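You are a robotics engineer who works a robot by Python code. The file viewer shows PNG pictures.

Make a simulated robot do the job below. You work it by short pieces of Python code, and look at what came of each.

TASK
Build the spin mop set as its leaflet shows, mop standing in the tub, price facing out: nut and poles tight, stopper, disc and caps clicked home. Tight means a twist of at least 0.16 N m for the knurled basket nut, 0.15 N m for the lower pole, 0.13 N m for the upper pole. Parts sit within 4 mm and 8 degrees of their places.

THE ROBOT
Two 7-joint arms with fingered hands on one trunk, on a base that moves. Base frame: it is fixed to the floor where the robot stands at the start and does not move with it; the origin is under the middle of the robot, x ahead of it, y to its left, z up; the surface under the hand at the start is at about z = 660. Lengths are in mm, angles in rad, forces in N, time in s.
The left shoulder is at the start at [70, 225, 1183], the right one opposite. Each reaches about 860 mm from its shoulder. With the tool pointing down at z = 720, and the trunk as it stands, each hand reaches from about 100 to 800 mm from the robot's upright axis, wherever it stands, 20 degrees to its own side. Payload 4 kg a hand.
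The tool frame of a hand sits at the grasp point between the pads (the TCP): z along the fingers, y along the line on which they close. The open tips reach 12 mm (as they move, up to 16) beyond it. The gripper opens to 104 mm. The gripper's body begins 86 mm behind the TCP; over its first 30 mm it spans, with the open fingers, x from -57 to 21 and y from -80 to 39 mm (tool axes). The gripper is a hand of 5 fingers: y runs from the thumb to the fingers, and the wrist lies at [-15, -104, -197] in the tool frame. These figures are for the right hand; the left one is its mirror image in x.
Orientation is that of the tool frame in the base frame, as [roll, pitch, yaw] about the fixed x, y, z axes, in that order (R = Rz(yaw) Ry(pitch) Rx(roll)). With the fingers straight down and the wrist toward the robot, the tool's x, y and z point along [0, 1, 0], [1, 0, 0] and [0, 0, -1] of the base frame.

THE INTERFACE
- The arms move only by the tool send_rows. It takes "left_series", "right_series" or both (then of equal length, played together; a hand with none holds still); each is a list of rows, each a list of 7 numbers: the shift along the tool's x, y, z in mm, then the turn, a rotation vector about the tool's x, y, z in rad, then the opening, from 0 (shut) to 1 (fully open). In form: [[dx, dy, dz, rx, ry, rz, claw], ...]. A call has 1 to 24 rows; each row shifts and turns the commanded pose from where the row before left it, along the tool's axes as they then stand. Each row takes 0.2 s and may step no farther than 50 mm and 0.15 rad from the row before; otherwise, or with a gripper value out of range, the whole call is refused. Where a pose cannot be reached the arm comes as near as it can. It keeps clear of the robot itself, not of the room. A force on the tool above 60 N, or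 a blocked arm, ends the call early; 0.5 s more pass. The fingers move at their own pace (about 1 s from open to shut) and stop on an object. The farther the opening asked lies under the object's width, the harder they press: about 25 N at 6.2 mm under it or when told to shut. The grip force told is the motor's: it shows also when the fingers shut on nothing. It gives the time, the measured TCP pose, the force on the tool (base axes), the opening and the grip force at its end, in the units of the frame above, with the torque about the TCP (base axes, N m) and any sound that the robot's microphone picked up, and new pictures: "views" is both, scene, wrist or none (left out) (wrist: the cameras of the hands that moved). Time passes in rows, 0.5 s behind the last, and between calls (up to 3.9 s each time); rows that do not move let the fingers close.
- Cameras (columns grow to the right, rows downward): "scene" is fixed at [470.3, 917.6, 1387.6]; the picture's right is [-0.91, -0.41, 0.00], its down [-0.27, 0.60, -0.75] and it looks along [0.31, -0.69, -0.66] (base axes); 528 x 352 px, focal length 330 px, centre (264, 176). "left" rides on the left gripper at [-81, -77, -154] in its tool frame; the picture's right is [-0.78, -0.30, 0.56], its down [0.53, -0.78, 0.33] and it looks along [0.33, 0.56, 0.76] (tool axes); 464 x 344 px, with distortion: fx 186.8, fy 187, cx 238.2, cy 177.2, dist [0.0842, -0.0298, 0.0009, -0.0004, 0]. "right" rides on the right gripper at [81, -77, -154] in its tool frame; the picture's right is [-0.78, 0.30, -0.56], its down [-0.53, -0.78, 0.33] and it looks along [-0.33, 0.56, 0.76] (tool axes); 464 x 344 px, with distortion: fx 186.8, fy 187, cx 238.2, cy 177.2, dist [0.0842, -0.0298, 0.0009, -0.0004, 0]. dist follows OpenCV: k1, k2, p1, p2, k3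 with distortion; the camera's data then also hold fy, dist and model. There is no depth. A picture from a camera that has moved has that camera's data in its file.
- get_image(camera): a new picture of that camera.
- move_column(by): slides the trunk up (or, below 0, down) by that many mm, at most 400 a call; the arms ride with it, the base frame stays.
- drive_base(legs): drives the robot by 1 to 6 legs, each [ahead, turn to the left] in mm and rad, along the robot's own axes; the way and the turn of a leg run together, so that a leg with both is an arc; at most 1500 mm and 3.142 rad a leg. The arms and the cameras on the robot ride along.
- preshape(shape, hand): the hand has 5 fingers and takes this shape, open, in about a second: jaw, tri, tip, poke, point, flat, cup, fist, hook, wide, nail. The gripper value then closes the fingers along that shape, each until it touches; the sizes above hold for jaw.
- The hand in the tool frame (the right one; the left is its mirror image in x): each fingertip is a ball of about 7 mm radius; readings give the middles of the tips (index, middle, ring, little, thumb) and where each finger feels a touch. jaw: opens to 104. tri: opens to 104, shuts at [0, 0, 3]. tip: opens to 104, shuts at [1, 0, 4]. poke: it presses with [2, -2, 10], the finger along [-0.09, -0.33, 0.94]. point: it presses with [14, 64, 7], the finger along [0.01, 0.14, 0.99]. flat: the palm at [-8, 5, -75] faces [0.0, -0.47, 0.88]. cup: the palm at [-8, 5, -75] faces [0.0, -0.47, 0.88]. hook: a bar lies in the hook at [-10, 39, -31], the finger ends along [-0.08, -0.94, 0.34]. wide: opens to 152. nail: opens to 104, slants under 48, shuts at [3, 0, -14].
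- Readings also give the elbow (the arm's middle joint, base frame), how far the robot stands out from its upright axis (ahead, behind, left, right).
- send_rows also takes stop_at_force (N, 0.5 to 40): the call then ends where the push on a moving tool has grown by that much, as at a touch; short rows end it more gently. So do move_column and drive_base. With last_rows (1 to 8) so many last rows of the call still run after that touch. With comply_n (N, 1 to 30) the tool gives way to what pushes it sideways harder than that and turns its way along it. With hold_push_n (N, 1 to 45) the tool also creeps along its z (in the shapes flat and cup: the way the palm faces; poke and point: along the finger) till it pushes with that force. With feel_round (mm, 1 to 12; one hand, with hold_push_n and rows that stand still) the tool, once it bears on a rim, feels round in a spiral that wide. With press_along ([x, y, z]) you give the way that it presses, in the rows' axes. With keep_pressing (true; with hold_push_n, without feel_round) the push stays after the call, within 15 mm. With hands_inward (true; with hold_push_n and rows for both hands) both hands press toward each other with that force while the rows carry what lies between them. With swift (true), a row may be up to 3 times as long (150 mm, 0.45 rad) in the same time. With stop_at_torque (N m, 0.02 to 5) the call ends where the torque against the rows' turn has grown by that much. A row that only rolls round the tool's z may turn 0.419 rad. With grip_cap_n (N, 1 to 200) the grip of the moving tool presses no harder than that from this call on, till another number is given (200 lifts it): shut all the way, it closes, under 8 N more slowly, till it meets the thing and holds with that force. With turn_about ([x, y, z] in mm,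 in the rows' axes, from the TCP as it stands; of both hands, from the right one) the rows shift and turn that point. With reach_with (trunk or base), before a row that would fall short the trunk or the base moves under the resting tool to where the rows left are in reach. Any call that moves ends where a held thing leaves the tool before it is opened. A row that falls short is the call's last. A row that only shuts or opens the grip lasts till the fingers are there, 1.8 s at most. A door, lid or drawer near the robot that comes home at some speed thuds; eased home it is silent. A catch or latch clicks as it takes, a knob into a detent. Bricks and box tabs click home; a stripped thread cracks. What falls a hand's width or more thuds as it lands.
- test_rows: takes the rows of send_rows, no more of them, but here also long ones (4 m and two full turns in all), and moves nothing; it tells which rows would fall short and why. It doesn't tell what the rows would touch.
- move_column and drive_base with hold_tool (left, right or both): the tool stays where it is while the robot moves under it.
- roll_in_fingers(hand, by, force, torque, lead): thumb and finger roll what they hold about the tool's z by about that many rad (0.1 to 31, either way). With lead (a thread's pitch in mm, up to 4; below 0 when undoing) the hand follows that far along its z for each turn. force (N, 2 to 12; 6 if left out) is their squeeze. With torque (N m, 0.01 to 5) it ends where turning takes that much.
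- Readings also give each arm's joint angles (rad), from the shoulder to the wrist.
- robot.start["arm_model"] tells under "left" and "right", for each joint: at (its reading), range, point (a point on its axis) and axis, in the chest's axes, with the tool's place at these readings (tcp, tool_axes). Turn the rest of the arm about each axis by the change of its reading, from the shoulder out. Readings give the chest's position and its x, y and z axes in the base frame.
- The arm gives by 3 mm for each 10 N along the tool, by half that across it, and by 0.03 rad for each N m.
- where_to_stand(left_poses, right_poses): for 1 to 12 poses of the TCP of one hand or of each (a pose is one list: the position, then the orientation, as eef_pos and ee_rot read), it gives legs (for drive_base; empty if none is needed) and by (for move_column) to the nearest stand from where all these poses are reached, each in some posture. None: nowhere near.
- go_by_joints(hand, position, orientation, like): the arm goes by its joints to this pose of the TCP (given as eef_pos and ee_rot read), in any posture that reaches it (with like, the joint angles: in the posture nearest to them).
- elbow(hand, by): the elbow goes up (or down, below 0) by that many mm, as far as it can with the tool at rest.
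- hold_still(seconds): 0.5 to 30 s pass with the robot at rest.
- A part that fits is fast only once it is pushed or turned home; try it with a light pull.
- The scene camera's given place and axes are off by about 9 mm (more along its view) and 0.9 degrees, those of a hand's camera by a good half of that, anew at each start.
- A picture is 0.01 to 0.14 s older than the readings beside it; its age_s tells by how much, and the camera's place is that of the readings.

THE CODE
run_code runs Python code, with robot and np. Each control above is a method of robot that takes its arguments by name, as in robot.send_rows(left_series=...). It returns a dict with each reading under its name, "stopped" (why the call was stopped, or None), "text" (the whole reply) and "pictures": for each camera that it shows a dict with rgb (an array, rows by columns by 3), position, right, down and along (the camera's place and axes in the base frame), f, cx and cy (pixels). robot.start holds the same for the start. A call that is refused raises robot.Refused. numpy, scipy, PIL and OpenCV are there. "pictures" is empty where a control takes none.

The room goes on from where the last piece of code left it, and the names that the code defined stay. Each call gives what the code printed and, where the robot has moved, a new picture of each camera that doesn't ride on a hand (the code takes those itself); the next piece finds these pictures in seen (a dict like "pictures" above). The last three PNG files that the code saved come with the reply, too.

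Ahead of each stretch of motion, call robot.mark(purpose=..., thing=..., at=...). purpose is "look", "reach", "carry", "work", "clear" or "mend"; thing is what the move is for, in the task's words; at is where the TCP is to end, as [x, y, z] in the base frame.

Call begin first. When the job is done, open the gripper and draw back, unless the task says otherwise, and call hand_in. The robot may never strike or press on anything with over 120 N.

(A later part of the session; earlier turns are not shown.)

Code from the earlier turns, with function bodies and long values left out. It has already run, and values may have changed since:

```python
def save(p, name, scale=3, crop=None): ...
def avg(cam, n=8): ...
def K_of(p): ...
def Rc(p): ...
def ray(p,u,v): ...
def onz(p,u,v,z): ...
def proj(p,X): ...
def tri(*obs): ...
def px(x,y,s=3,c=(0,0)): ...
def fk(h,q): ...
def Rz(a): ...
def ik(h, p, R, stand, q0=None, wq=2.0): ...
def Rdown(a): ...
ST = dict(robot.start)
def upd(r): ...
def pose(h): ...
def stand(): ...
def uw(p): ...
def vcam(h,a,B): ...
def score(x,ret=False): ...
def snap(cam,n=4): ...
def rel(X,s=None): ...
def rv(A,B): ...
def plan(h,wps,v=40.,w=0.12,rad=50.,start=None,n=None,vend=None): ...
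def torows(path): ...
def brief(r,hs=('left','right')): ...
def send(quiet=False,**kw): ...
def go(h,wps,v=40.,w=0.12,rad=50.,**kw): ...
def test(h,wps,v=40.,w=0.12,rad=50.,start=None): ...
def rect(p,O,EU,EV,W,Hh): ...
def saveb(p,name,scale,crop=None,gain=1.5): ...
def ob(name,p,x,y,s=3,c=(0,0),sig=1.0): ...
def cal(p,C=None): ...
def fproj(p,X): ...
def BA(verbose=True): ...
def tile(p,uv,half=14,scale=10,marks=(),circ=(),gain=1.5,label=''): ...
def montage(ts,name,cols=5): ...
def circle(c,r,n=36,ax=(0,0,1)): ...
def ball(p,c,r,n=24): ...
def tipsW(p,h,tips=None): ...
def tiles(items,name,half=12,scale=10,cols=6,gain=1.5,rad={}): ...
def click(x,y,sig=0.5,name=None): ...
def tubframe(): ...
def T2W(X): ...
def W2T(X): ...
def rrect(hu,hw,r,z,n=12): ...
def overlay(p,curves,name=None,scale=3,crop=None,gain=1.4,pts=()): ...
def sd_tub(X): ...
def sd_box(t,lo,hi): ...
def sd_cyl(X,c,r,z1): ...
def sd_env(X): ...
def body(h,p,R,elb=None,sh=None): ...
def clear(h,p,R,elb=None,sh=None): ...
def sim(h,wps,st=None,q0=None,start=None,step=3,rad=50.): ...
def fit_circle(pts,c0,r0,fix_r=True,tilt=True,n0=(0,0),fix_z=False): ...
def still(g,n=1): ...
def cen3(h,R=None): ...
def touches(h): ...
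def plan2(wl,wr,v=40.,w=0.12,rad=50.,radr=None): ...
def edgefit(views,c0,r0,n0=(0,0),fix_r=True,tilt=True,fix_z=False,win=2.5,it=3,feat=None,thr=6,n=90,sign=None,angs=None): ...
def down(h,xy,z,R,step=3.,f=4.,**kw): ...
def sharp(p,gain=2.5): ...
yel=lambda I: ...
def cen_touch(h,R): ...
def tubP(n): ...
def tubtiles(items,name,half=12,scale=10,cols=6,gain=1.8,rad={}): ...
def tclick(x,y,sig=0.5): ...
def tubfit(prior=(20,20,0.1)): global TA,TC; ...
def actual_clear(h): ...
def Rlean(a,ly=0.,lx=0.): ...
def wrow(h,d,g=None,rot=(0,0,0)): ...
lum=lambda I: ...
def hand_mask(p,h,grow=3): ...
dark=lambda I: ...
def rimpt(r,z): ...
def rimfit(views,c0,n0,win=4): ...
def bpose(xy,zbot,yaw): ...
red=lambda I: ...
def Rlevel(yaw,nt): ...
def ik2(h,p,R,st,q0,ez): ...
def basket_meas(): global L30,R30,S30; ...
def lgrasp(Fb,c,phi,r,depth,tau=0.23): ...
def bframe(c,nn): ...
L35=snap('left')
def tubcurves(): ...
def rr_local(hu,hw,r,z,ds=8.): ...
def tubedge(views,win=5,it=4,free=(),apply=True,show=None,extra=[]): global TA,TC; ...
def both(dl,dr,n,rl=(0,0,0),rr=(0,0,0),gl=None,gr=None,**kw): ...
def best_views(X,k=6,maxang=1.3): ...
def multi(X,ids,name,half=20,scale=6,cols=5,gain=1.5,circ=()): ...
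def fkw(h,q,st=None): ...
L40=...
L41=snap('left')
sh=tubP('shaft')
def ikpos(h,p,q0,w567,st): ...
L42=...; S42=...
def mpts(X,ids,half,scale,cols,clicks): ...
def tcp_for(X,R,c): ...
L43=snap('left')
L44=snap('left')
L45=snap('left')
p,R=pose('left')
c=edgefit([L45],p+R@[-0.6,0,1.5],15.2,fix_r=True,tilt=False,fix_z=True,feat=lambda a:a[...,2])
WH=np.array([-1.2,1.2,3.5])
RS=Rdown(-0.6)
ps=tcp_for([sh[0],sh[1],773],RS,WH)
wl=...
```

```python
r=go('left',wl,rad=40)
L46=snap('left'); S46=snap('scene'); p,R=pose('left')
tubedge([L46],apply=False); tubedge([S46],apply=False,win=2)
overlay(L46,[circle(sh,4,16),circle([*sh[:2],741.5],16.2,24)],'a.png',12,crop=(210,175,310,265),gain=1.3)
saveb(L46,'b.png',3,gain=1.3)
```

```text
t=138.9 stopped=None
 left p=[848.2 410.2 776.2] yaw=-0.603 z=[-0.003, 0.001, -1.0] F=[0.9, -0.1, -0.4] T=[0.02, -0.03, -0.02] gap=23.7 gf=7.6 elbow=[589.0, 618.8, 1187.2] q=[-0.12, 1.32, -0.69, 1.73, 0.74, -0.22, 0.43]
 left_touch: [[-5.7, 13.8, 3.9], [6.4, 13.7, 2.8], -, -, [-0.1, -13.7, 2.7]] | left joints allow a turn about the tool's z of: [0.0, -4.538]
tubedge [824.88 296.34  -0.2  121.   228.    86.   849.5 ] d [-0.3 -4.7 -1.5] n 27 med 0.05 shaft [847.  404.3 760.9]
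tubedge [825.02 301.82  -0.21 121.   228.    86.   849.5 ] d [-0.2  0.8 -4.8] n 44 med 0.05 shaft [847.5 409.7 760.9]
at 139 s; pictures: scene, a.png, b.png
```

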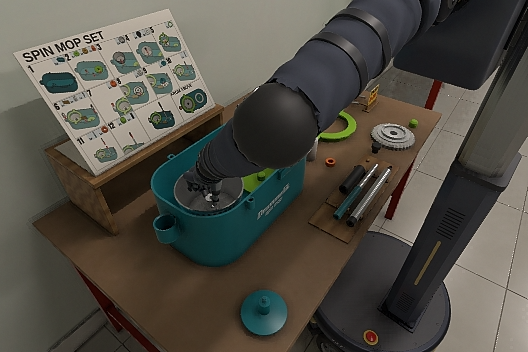

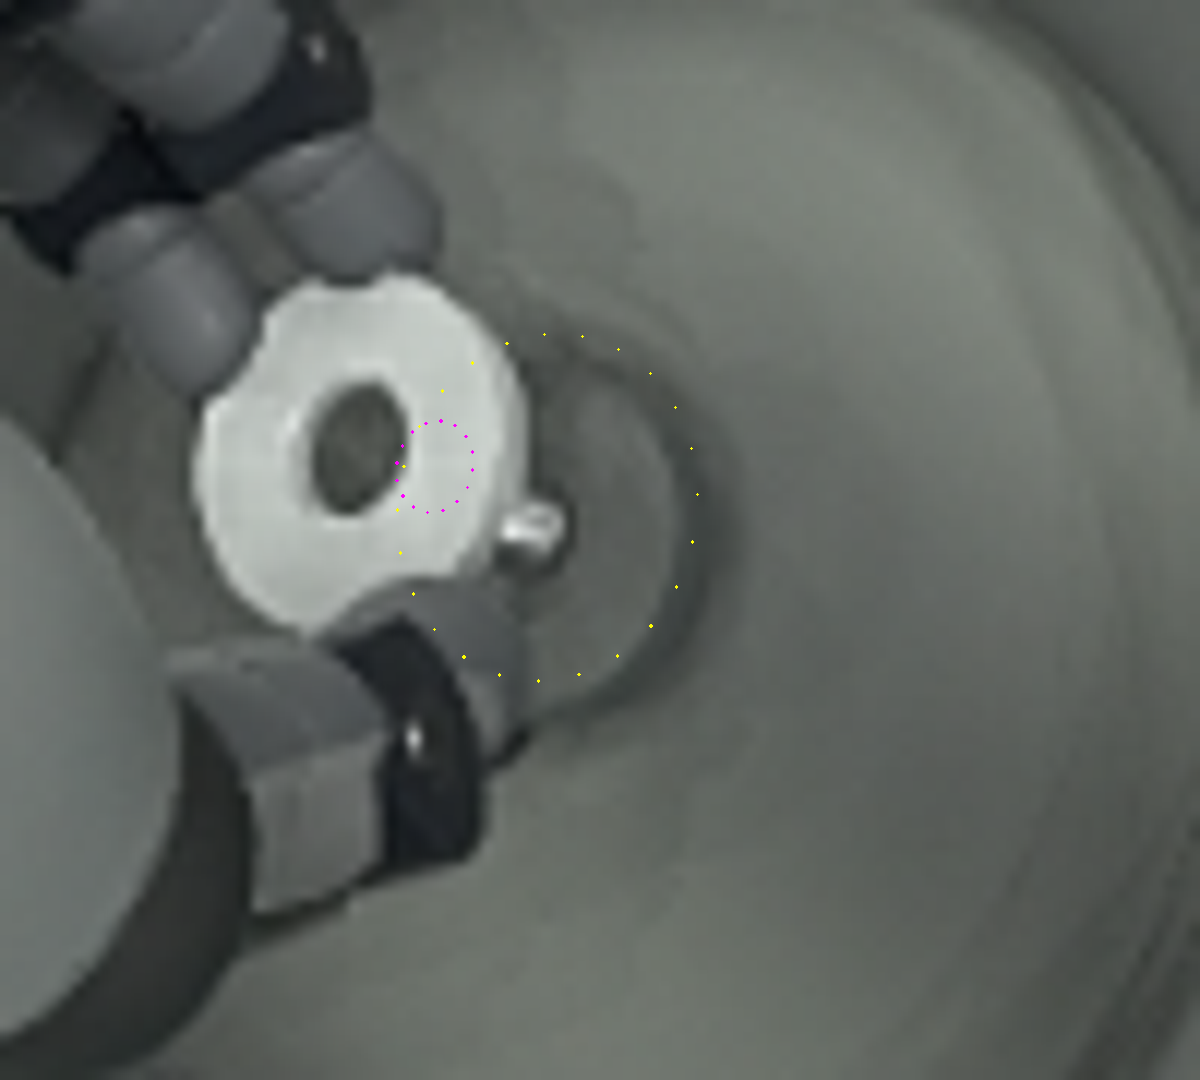

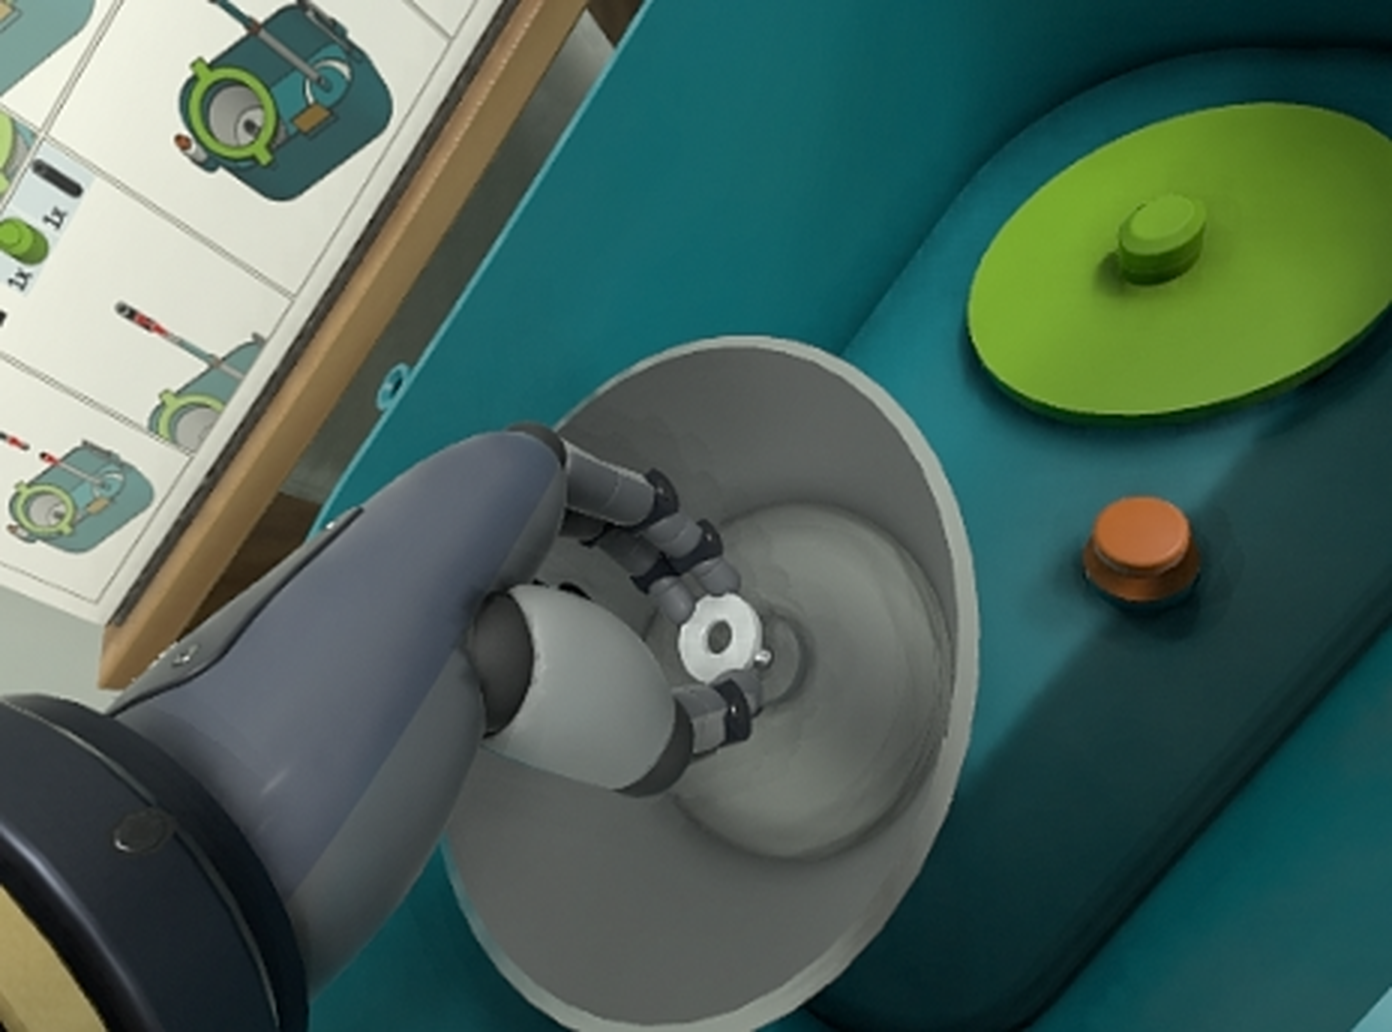

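```python
cc=(210,175)
print('shaft base',[onz(cal(L46),*px(527,533,12,cc),z) for z in (741.5,)])
hubpts=np.array([px(x,y,12,cc) for x,y in [(570,362),(625,390),(668,460),(678,530),(660,610),(610,675),(550,708)]])
print(fit_circle([(L46,hubpts)],[847,409,741.5],16.2,tilt=False,fix_z=True))
rim=np.array([px(x,y) for x,y in [(600,391),(680,346),(750,335),(830,352),(900,405),(950,490),(976,600),(978,700),(960,800),(910,900),(840,978),(760,1022),(560,1020),(490,960),(452,880)]])
print(fit_circle([(L46,rim)],[847,409,815.5],88.5,tilt=False,fix_z=False))
print(fit_circle([(L46,rim)],[847,409,815.5],88.5,tilt=True,fix_z=False))
c=edgefit([L46],p+R@[-1,1,1.5],15.2,fix_r=True,tilt=False,fix_z=True,feat=lambda a:a[...,2]); print(c); print('in tool',R.T@(c[0]-p))
print('hole', onz(cal(L46),*px(358,447,12,cc),p[2]-3.3), onz(cal(L46),*px(343,440,12,cc),p[2]-1.5))
```

```text
shaft base [array([847.08, 412.2 , 741.5 ])]
(array([847.57, 412.  , 741.5 ]), array([0., 0., 1.]), 16.2, np.float64(0.24231347005054624))
(array([846.21, 412.05, 816.02]), array([0., 0., 1.]), 88.5, np.float64(2.1591005578218128))
(array([846.29, 412.26, 816.  ]), array([-0.01,  0.  ,  1.  ]), 88.5, np.float64(2.025255678791053))
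(array([846.61, 409.68, 774.7 ]), array([0., 0., 1.]), 15.2, np.float64(1.3067079397011432), [62])
in tool [-1.33 -1.02  1.51]
hole [847.12 409.51 772.9 ] [847.56 409.44 774.7 ]
at 139 s; pictures: none, as the robot has not moved
```

```python
robot.mark(purpose='carry',thing='washer',at=[848,413,747])
rows=[wrow('left',[0,2.0,-2]),wrow('left',[0,0.6,-3])]+[wrow('left',[0,0,-3])]*9
r=send(left=rows,stop_at_force=2.0)
L47=snap('left')
saveb(L47,'a.png',12,crop=(210,175,310,265),gain=1.3)
```

```text
t=141.2 stopped=stopped in row 9 (left hand): the force on the tool changed by as much as was asked; the commanded pose now lies on the row's line, as far along as the tool got
 left p=[848.5 412.4 755. ] yaw=-0.603 z=[-0.003, 0.001, -1.0] F=[0.5, 0.4, 0.2] T=[-0.02, -0.04, -0.02] gap=24.3 gf=8.1 elbow=[591.1, 611.5, 1170.2] q=[-0.08, 1.26, -0.75, 1.66, 0.76, -0.2, 0.37]
 left_touch: [[-4.8, 13.3, 4.1], [5.1, 14.1, 5.5], -, -, [-0.7, -13.9, 2.7]] | left joints allow a turn about the tool's z of: [0.0, -4.538] | stopped in row 9 (left hand): the force on the tool changed by as much as was asked; the commanded pose now lies on the row's line, as far along as the tool got
at 141 s; pictures: scene, a.png
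```

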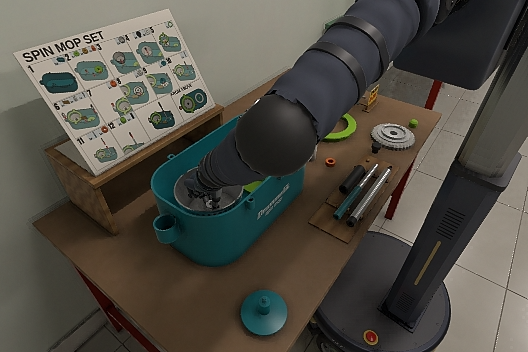

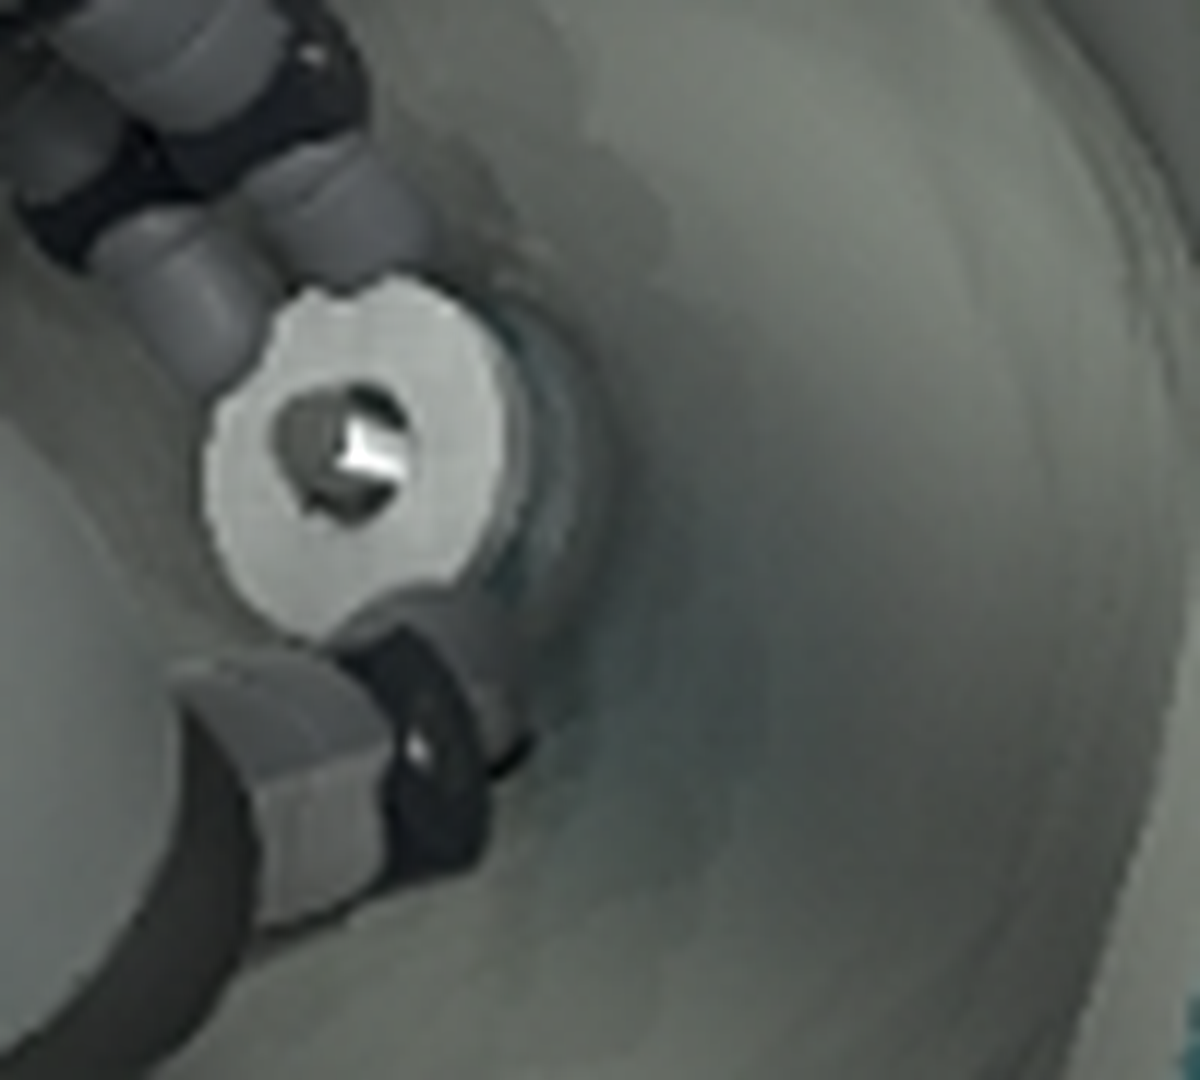

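```python
r=send(left=[wrow('left',[0,0,-2.4])]*3,stop_at_force=3.0)
robot.mark(purpose='clear',thing='washer',at=[848,412,800])
r=send(left=still(0.40,2)+[wrow('left',[0,0,d],0.45) for d in (4,10,14,10)])
L48=snap('left')
saveb(L48,'a.png',12,crop=(210,175,310,265),gain=1.3)
```

```text
t=142.3 stopped=stopped in row 3 (left hand): the force on the tool changed by as much as was asked; the commanded pose now lies on the row's line, as far along as the tool got
 left p=[848.9 412.2 754.6] yaw=-0.603 z=[-0.003, 0.001, -1.0] F=[1.2, 0.3, 0.5] T=[-0.03, -0.04, -0.03] gap=23.8 gf=7.9 elbow=[589.6, 608.3, 1168.2] q=[-0.07, 1.26, -0.76, 1.66, 0.77, -0.2, 0.37]
 left_touch: [[-4.8, 14.0, 4.1], [5.0, 14.2, 4.0], -, -, [0.2, -13.8, 2.9]] | left joints allow a turn about the tool's z of: [0.0, -4.538] | stopped in row 3 (left hand): the force on the tool changed by as much as was asked; the commanded pose now lies on the row's line, as far along as the tool got
t=144.8 stopped=None
 left p=[849.1 410.9 793.2] yaw=-0.603 z=[-0.003, 0.001, -1.0] F=[-1.2, -0.3, 1.6] T=[-0.06, -0.01, -0.02] gap=46.1 gf=0.0 elbow=[591.3, 624.0, 1199.0] q=[-0.15, 1.36, -0.66, 1.78, 0.73, -0.23, 0.47]
 left joints allow a turn about the tool's z of: [0.0, -4.538]
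at 145 s; pictures: scene, a.png
```

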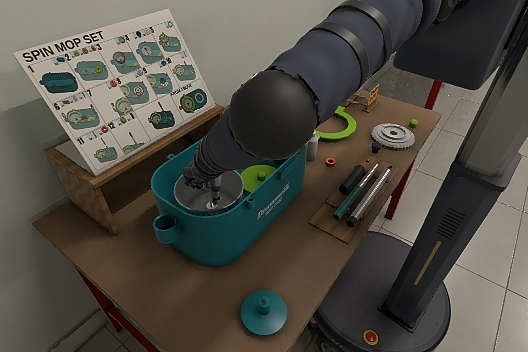

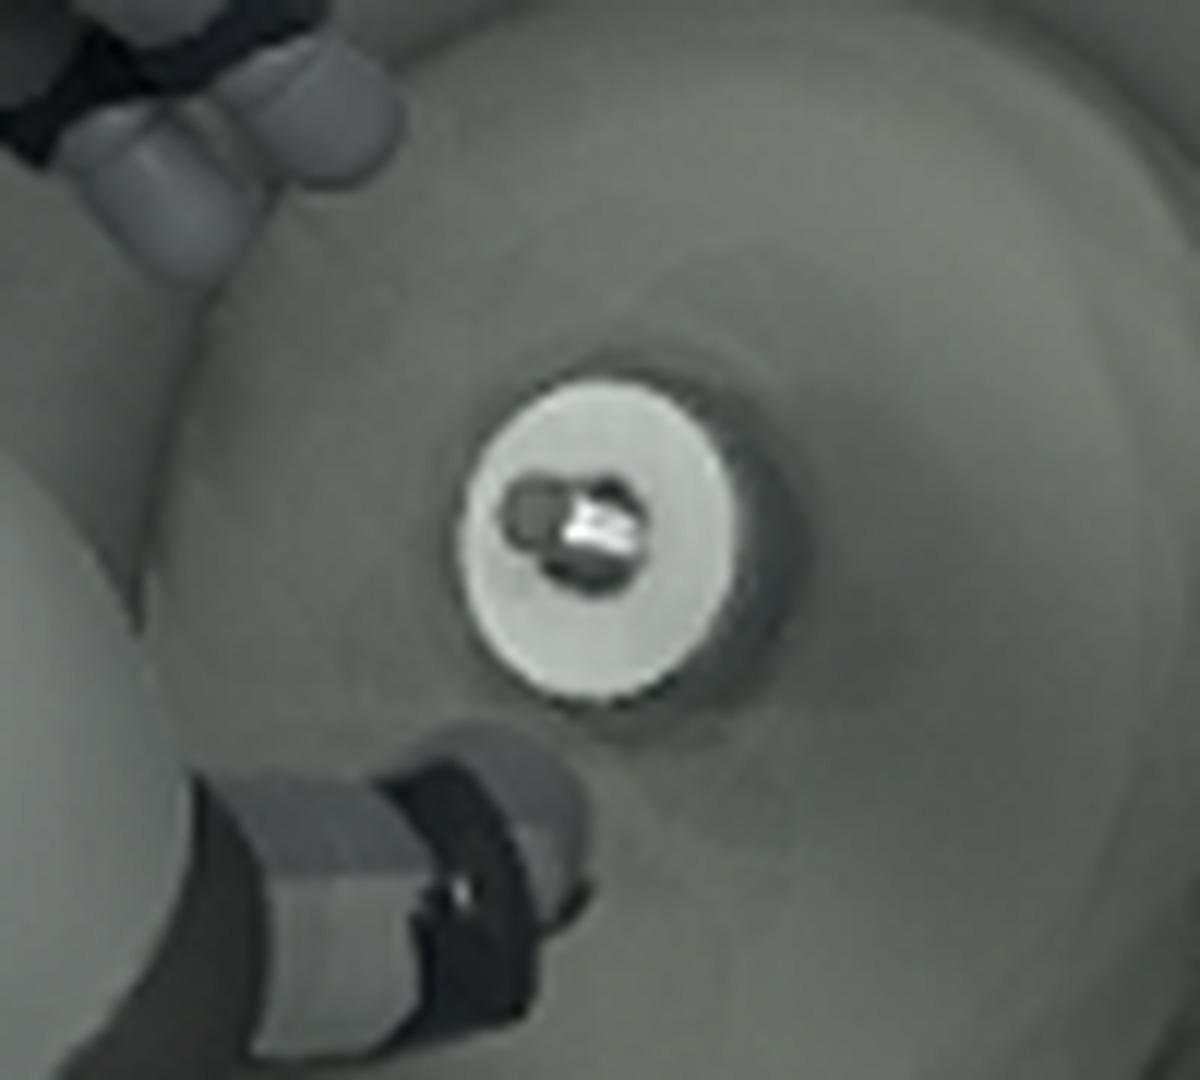

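```python
c=edgefit([L48],[847,411,749],15.2,fix_r=True,tilt=False,feat=lambda a:a[...,2]); print(c)
for z in (745,749,753):
    print(z,edgefit([L48],[847,411,z],15.2,fix_r=False,tilt=False,fix_z=True,feat=lambda a:a[...,2])[::2])
for z in (759,761,763,765): print('tip',z,onz(cal(L48),*px(537,513,12,cc),z), onz(cal(L47),*px(310,437,12,cc),z))
S48=snap('scene')
ts=[]
for p in (S42,S48,L41,L40,L46):
    q=cal(p); uv=fproj(q,np.array([*sh[:2],745]))[0]
    t,o=tile(p,uv,16 if p['cam']=='scene' else 26,12 if p['cam']=='scene' else 7,[],[fproj(q,circle([847.3,410.5,z],r_,20)) for z,r_ in ((761,4),(741.5,16.2),(733.5,16.2))],1.6,'p%d'%p['id']); ts.append(t.resize((384,384)))
montage(ts,'a.png',3)
overlay(L48,[circle([847.3,411.5,z],r_,24) for z,r_ in ((761,4),(741.5,16.2),(733.5,16.2))],'b.png',14,crop=(235,195,295,245),gain=2.2)
```

```text
(array([847.54, 412.12, 747.04]), array([0., 0., 1.]), 15.2, np.float64(0.2628028610679141), [90])
745 (array([848.66, 412.34, 745.  ]), np.float64(15.345251629627754), [90])
749 (array([846.48, 411.88, 749.  ]), np.float64(15.051236643370585), [90])
753 (array([844.3 , 411.39, 753.  ]), np.float64(14.742333229515237), [90])
tip 759 [847.45 411.74 759.  ] [847.85 411.88 759.  ]
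tip 761 [846.29 411.49 761.  ] [846.39 411.57 761.  ]
tip 763 [845.14 411.24 763.  ] [844.94 411.25 763.  ]
tip 765 [843.99 410.99 765.  ] [843.49 410.94 765.  ]
at 145 s; pictures: a.png, b.png
```

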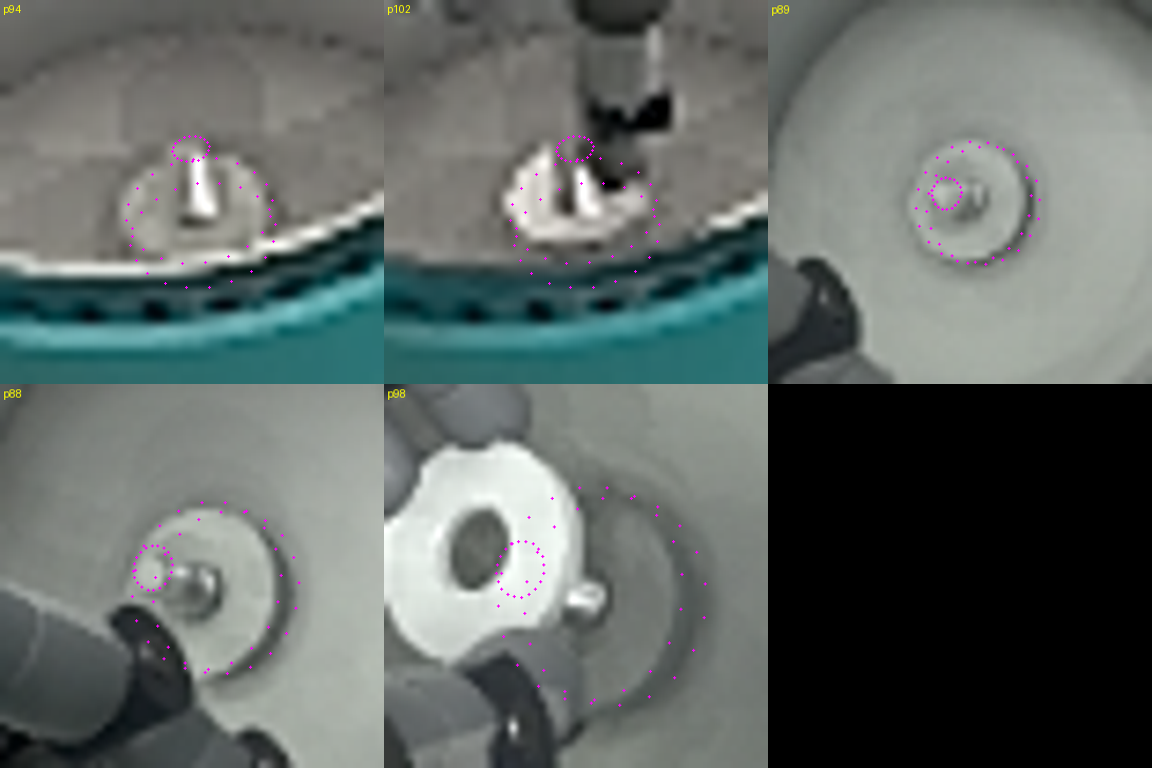

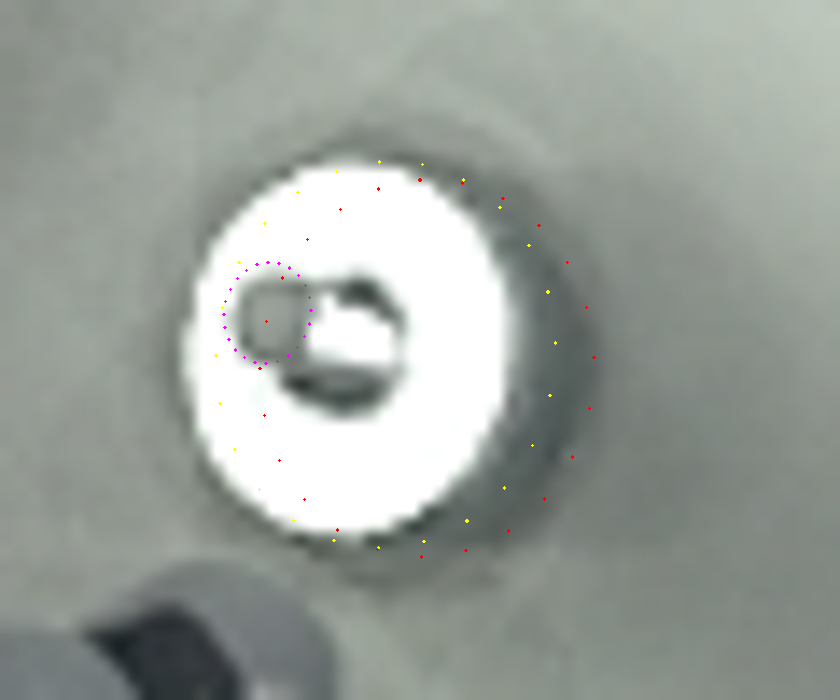

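```python
NU=np.array([499.3,-138.5,691.])
ids=[L42['id'],L43['id'],L44['id'],L45['id'],22,L35['id']]
multi(NU-[0,0,8],ids,'a.png',half=26,scale=8,cols=3,gain=2.2,circ=[circle(NU,16,24),circle(NU-[0,0,14],16,24),circle(NU-[0,0,30],10,24)])
RN=Rdown(-1.2); pn=tcp_for(NU-[0,0,7],RN,[-0.8,0,3.5])
wl=[([848,405,880],Rdown(-0.6),0.45),([815,260,890],Rdown(-0.8),0.45),([720,60,885],Rdown(-1.05),0.45),([560,-110,820],Rdown(-1.2),0.47),(pn+[0,0,60],RN,0.47),(pn+[0,0,25],RN,0.47)]
q=sim('left',wl,step=4); test('left',wl)
for yf,ym in ((1.5,0.0),(1.0,-0.3)):
    w2=[(pn+[0,0,60],RN,0),([590,-60,845],Rdown(-0.9),0),([720,70,905],Rdown(ym-0.3),0),([800,260,905],Rdown(ym+0.5),0),([847,411,890],Rdown(yf),0),([847,411,775],Rdown(yf),0),([847,411,775],Rdown(-1.2),0)]
    sim('left',w2,step=5,q0=q,start=(pn+[0,0,25],RN))
```

```text
[849. 411. 793.] e=0 [-0.14  1.36 -0.67  1.77  0.74 -0.23  0.46] elb [ 591.  623. 1201.] [(63, 'palm', 'tub'), (78, 'palm', 'holder')]
[835. 348. 884.] e=0 [-0.12  1.52 -0.58  2.1   0.68 -0.43  0.64] elb [ 602.  629. 1252.] [(109, 'palm', 'tub'), (161, 'palm', 'stand')]
[785. 197. 888.] e=0 [ 0.15  1.05 -0.72  2.26  0.57 -0.93  0.45] elb [ 614.  574. 1112.] [(122, 'palm', 'tub'), (179, 'palm', 'stand')]
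[713.  56. 881.] e=0 [ 0.28  0.59 -0.97  2.23  0.33 -1.24  0.41] elb [ 628.  455. 1013.] [(66, 'palm', 'tub'), (147, 'palm', 'bottle')]
[609. -58. 840.] e=0 [ 0.23  0.22 -1.22  2.01  0.02 -1.28  0.45] elb [585. 346. 966.] [(116, 'elbow', 'tub'), (123, 'palm', 'bottle')]
[ 507. -135.  755.] e=0 [ 0.11 -0.04 -1.4   1.57 -0.24 -1.06  0.58] elb [522. 276. 956.] [(125, 'palm', 'table'), (147, 'elbow', 'tub')]
[ 500. -138.  712.] e=0 [ 0.09 -0.06 -1.41  1.41 -0.28 -0.93  0.63] elb [514. 269. 956.] [(82, 'palm', 'table'), (150, 'fore', 'tub')]
every row is in reach
left fingertips at the last pose, as now bent (base frame): [[503.0, -169.0, 708.0], [519.0, -164.0, 708.0], [521.0, -122.0, 767.0], [531.0, -117.0, 774.0], [489.0, -109.0, 709.0]]
[ 500. -138.  712.] e=0 [ 0.09 -0.06 -1.41  1.41 -0.28 -0.93  0.63] elb [514. 269. 956.] [(82, 'palm', 'table'), (150, 'fore', 'tub')]
[582. -67. 833.] e=0 [ 0.08  0.11 -1.24  1.97 -0.27 -1.36  0.63] elb [530. 327. 954.] [(132, 'palm', 'bottle'), (148, 'elbow', 'tub')]
[708.  61. 899.] e=0 [ 0.03  0.26 -0.88  2.28 -0.3  -1.66  0.8 ] elb [537. 379. 960.] [(82, 'palm', 'tub'), (168, 'palm', 'bottle')]
[775. 200. 905.] e=0 [-0.09  0.36 -0.51  2.35 -0.32 -1.79  1.03] elb [515. 424. 970.] [(118, 'palm', 'tub'), (209, 'palm', 'stand')]
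[816. 311. 900.] e=0 [-0.09  0.33 -0.19  2.25 -0.35 -1.93  1.24] elb [514. 420. 969.] [(119, 'palm', 'tub'), (200, 'palm', 'stand')]
[844. 401. 886.] e=0 [ 0.03  0.13  0.16  2.01 -0.58 -1.99  1.31] elb [536. 353. 957.] [(109, 'palm', 'tub'), (145, 'palm', 'holder')]
[847. 411. 775.] e=0 [-0.13  0.17  0.13  1.79 -0.45 -1.55  1.36] elb [489. 380. 958.] [(63, 'palm', 'tub'), (69, 'palm', 'holder')]
[847. 411. 775.] e=0 [-0.32  0.4   0.08  1.89 -0.14 -1.21  1.03] elb [457. 464. 988.] [(54, 'palm', 'tub'), (63, 'palm', 'holder')]
[847. 411. 775.] e=0 [-0.46  0.74  0.01  1.87  0.28 -0.8   0.69] elb [ 474.  558. 1055.] [(51, 'flange', 'tub'), (64, 'palm', 'holder')]
[847. 411. 775.] e=0 [-0.31  1.23 -0.42  1.73  0.9  -0.3   0.16] elb [ 565.  618. 1163.] [(55, 'palm', 'tub'), (71, 'palm', 'holder')]
[847. 411. 775.] e=0 [-0.17  1.15 -0.38  1.52  1.84 -0.66 -1.25] elb [ 574.  605. 1139.] [(48, 'palm', 'tub'), (66, 'palm', 'holder')]
[847. 411. 775.] e=0 [-0.16  1.14 -0.38  1.51  1.84 -0.69 -1.28] elb [ 576.  603. 1137.] [(48, 'palm', 'tub'), (65, 'palm', 'holder')]
[ 500. -138.  712.] e=0 [ 0.09 -0.06 -1.41  1.41 -0.28 -0.93  0.63] elb [514. 269. 956.] [(82, 'palm', 'table'), (150, 'fore', 'tub')]
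[582. -67. 833.] e=0 [ 0.08  0.12 -1.24  1.97 -0.26 -1.36  0.63] elb [531. 327. 954.] [(132, 'palm', 'bottle'), (147, 'elbow', 'tub')]
[710.  64. 899.] e=0 [ 0.1   0.39 -0.88  2.31 -0.06 -1.54  0.67] elb [567. 413. 975.] [(82, 'palm', 'tub'), (169, 'palm', 'bottle')]
[778. 207. 905.] e=0 [-0.09  0.57 -0.5   2.39 -0.08 -1.62  0.96] elb [535. 482. 999.] [(122, 'palm', 'tub'), (203, 'palm', 'stand')]
[821. 329. 898.] e=0 [-0.18  0.57 -0.17  2.3  -0.09 -1.74  1.2 ] elb [ 514.  494. 1003.] [(122, 'palm', 'tub'), (193, 'palm', 'stand')]
[847. 411. 816.] e=0 [-0.19  0.48 -0.04  1.95 -0.18 -1.63  1.44] elb [502. 473. 991.] [(68, 'palm', 'tub'), (84, 'palm', 'holder')]
[847. 411. 775.] e=0 [-0.35  0.69 -0.1   1.9  -0.01 -1.14  1.22] elb [ 487.  537. 1035.] [(53, 'palm', 'tub'), (63, 'palm', 'holder')]
[847. 411. 775.] e=0 [-0.43  1.02 -0.21  1.85  0.28 -0.64  0.92] elb [ 522.  602. 1115.] [(51, 'flange', 'tub'), (65, 'palm', 'holder')]
[847. 411. 775.] e=0 [ 0.13  1.36 -1.    1.69  1.12 -0.13  0.02] elb [ 608.  617. 1199.] [(53, 'palm', 'tub'), (71, 'palm', 'holder')]
[847. 411. 775.] e=0 [-0.05  1.22 -0.59  1.51  1.99 -0.6  -1.34] elb [ 593.  608. 1159.] [(48, 'palm', 'tub'), (65, 'palm', 'holder')]
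at 145 s; pictures: scene, a.png
```

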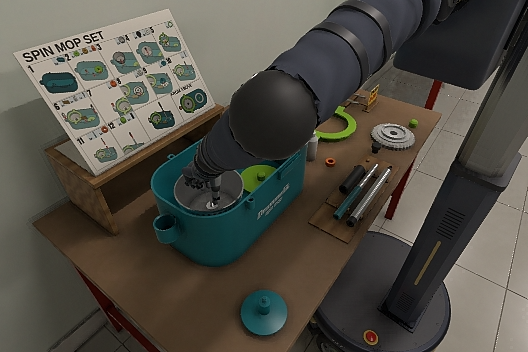

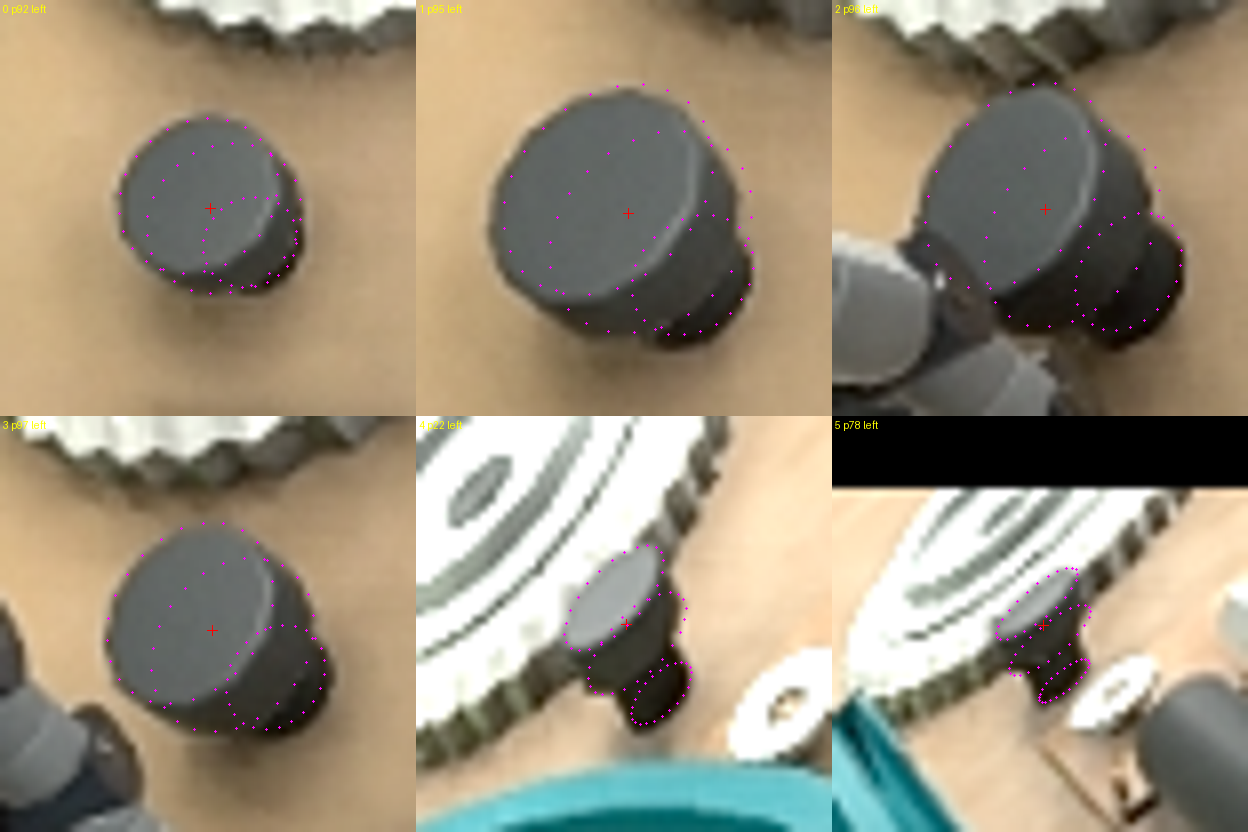

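```python
NU=np.array([500.,-138.3,691.]); pn=tcp_for(NU-[0,0,7],RN,[-0.8,0,3.5])
robot.mark(purpose='reach',thing='knurled basket nut',at=pn.round().tolist())
wl=[([848,405,880],Rdown(-0.6),0.45),([815,260,890],Rdown(-0.8),0.45),([720,60,885],Rdown(-1.05),0.45),([560,-110,820],Rdown(-1.2),0.47),(pn+[0,0,60],RN,0.47),(pn+[0,0,22],RN,0.47)]
r=go('left',wl,rad=40)
L49=snap('left')
c=edgefit([L49],NU,15.7,fix_r=False,tilt=False,fix_z=True,feat=lambda a:-a[...,0]+a[...,2]); print(c)
overlay(L49,[circle(NU,16,24),circle(NU-[0,0,13],16,24),circle(NU-[0,0,30],10,24)],'a.png',12,crop=(210,175,310,265),gain=1.8)
```

```text
t=149.6 stopped=None
 left p=[ 501.2 -137.4  709.6] yaw=-1.196 z=[-0.0, 0.001, -1.0] F=[0.2, -0.9, -0.1] T=[-0.01, 0.01, 0.03] gap=47.7 gf=0.1 elbow=[537.0, 265.5, 958.8] q=[0.17, -0.05, -1.5, 1.4, -0.25, -0.95, 0.74]
 left joints allow a turn about the tool's z of: [1.396, -0.175]
(array([ 500.19, -137.26,  691.  ]), array([0., 0., 1.]), np.float64(16.78489753364781), np.float64(0.8296163316279632), [57])
at 150 s; pictures: scene, a.png
```

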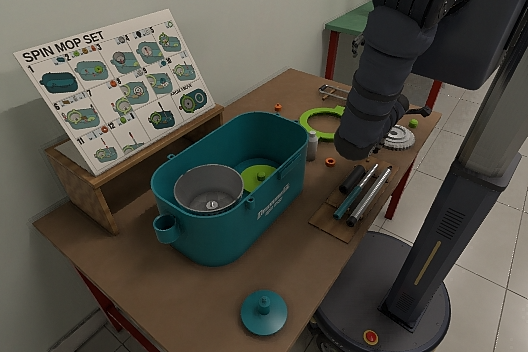

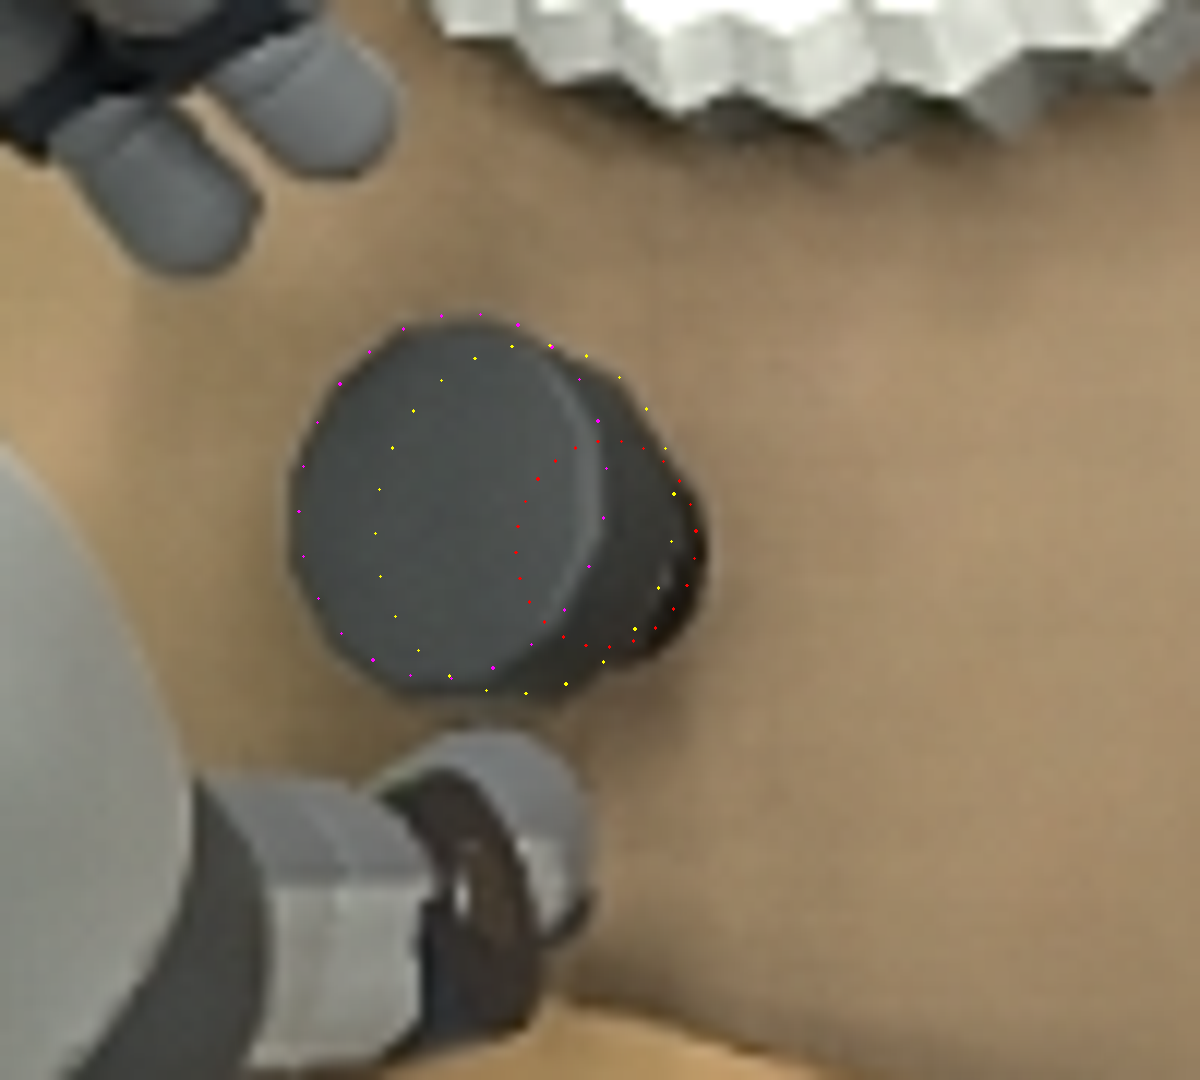

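```python
rows=[[0,0,6,0,0,0,0.43],[0,0,8,0,0,0,0.42],[0,0,5.5,0,0,0,0.41],[0,0,2.3,0,0,0,0.40]]+still(0.0,3)
r=send(left=rows,grip_cap_n=14)
print(ST['left_fingertips'])
L50=snap('left'); p,R=pose('left')
X=p+R@[-0.6,-0.3,-3.3]
overlay(L50,[circle(X,16,24),circle(X-[0,0,13],16,24),circle(X-[0,0,30],10,24)],'a.png',12,crop=(210,175,310,265),gain=1.8)
```

```text
t=152.1 stopped=None
 left p=[ 501.8 -138.2  687.3] yaw=-1.196 z=[-0.002, -0.0, -1.0] F=[-0.6, 0.0, 1.1] T=[0.0, 0.02, 0.03] gap=23.7 gf=10.4 elbow=[535.0, 264.2, 957.1] q=[0.16, -0.06, -1.5, 1.32, -0.28, -0.88, 0.76]
 left_touch: [[-6.9, 13.0, 5.6], [7.2, 14.0, 3.7], -, -, [-0.2, -17.9, 3.3]] | left joints allow a turn about the tool's z of: [1.047, -0.175]
[[-9.2, 17.8, 5.0], [9.4, 18.2, 4.2], [24.8, -7.0, -59.7], [36.6, -7.1, -66.1], [0.2, -23.2, 3.0]]
at 152 s; pictures: scene, a.png
```

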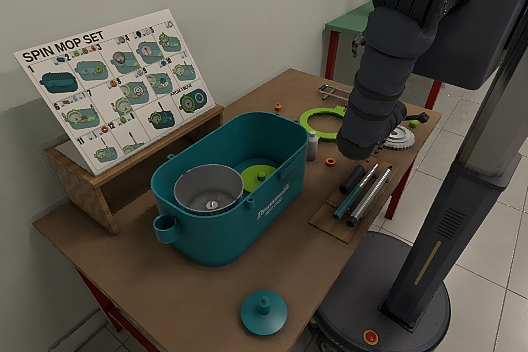

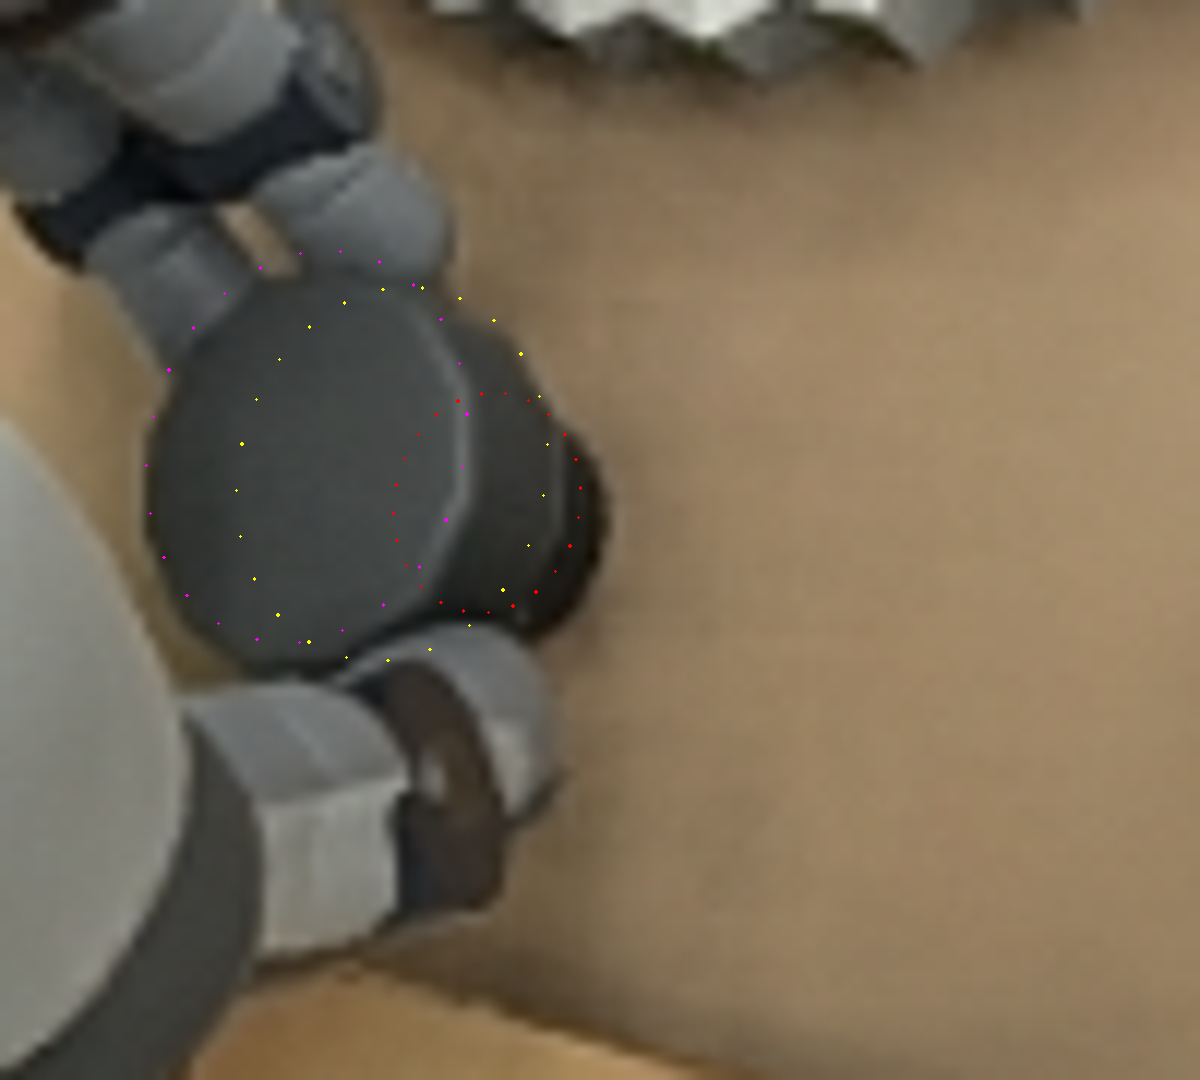

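```python
RF=Rdown(1.3); NH=np.array([-0.3,-2.2,26.5]); shn=np.array([847.4,411.3,767.])
pf=tcp_for(shn,RF,NH)
w2=[(p+[0,0,60],RN,0),([590,-60,845],Rdown(-0.9),0),([720,70,905],Rdown(-0.3),0),([800,260,905],Rdown(0.5),0),(pf*[1,1,0]+[0,0,885],RF,0),(pf,RF,0)]
test('left',w2)
robot.mark(purpose='carry',thing='knurled basket nut',at=pf.round().tolist())
r=go('left',w2,rad=40,w=0.13)
L51=snap('left'); S51=snap('scene'); p,R=pose('left')
X=p+R@[-0.3,-2.2,-3.5]
overlay(L51,[circle(X,16,24),circle(X-[0,0,13],16,24),circle(X-[0,0,30],10,24),circle([847.4,411.3,747],15.2,24)],'a.png',12,crop=(210,175,310,265),gain=1.8)
saveb(L51,'b.png',3,gain=1.3)
```

```text
every row is in reach
left fingertips at the last pose, as now bent (base frame): [[862.0, 428.0, 790.0], [844.0, 433.0, 790.0], [822.0, 413.0, 854.0], [811.0, 416.0, 860.0], [842.0, 391.0, 791.0]]
t=158.2 stopped=None
 left p=[847.6 413.4 793.1] yaw=1.296 z=[0.002, -0.003, -1.0] F=[0.1, -0.1, -0.4] T=[-0.02, 0.03, -0.01] gap=23.7 gf=14.5 elbow=[525.4, 451.9, 981.5] q=[-0.1, 0.43, -0.08, 1.81, -0.22, -1.76, 1.68]
 left_touch: [[-7.1, 13.2, 3.0], [6.8, 14.3, 3.7], -, -, [-1.1, -18.9, 2.9]] | left joints allow a turn about the tool's z of: [1.92, -2.793]
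at 158 s; pictures: scene, a.png, b.png
```

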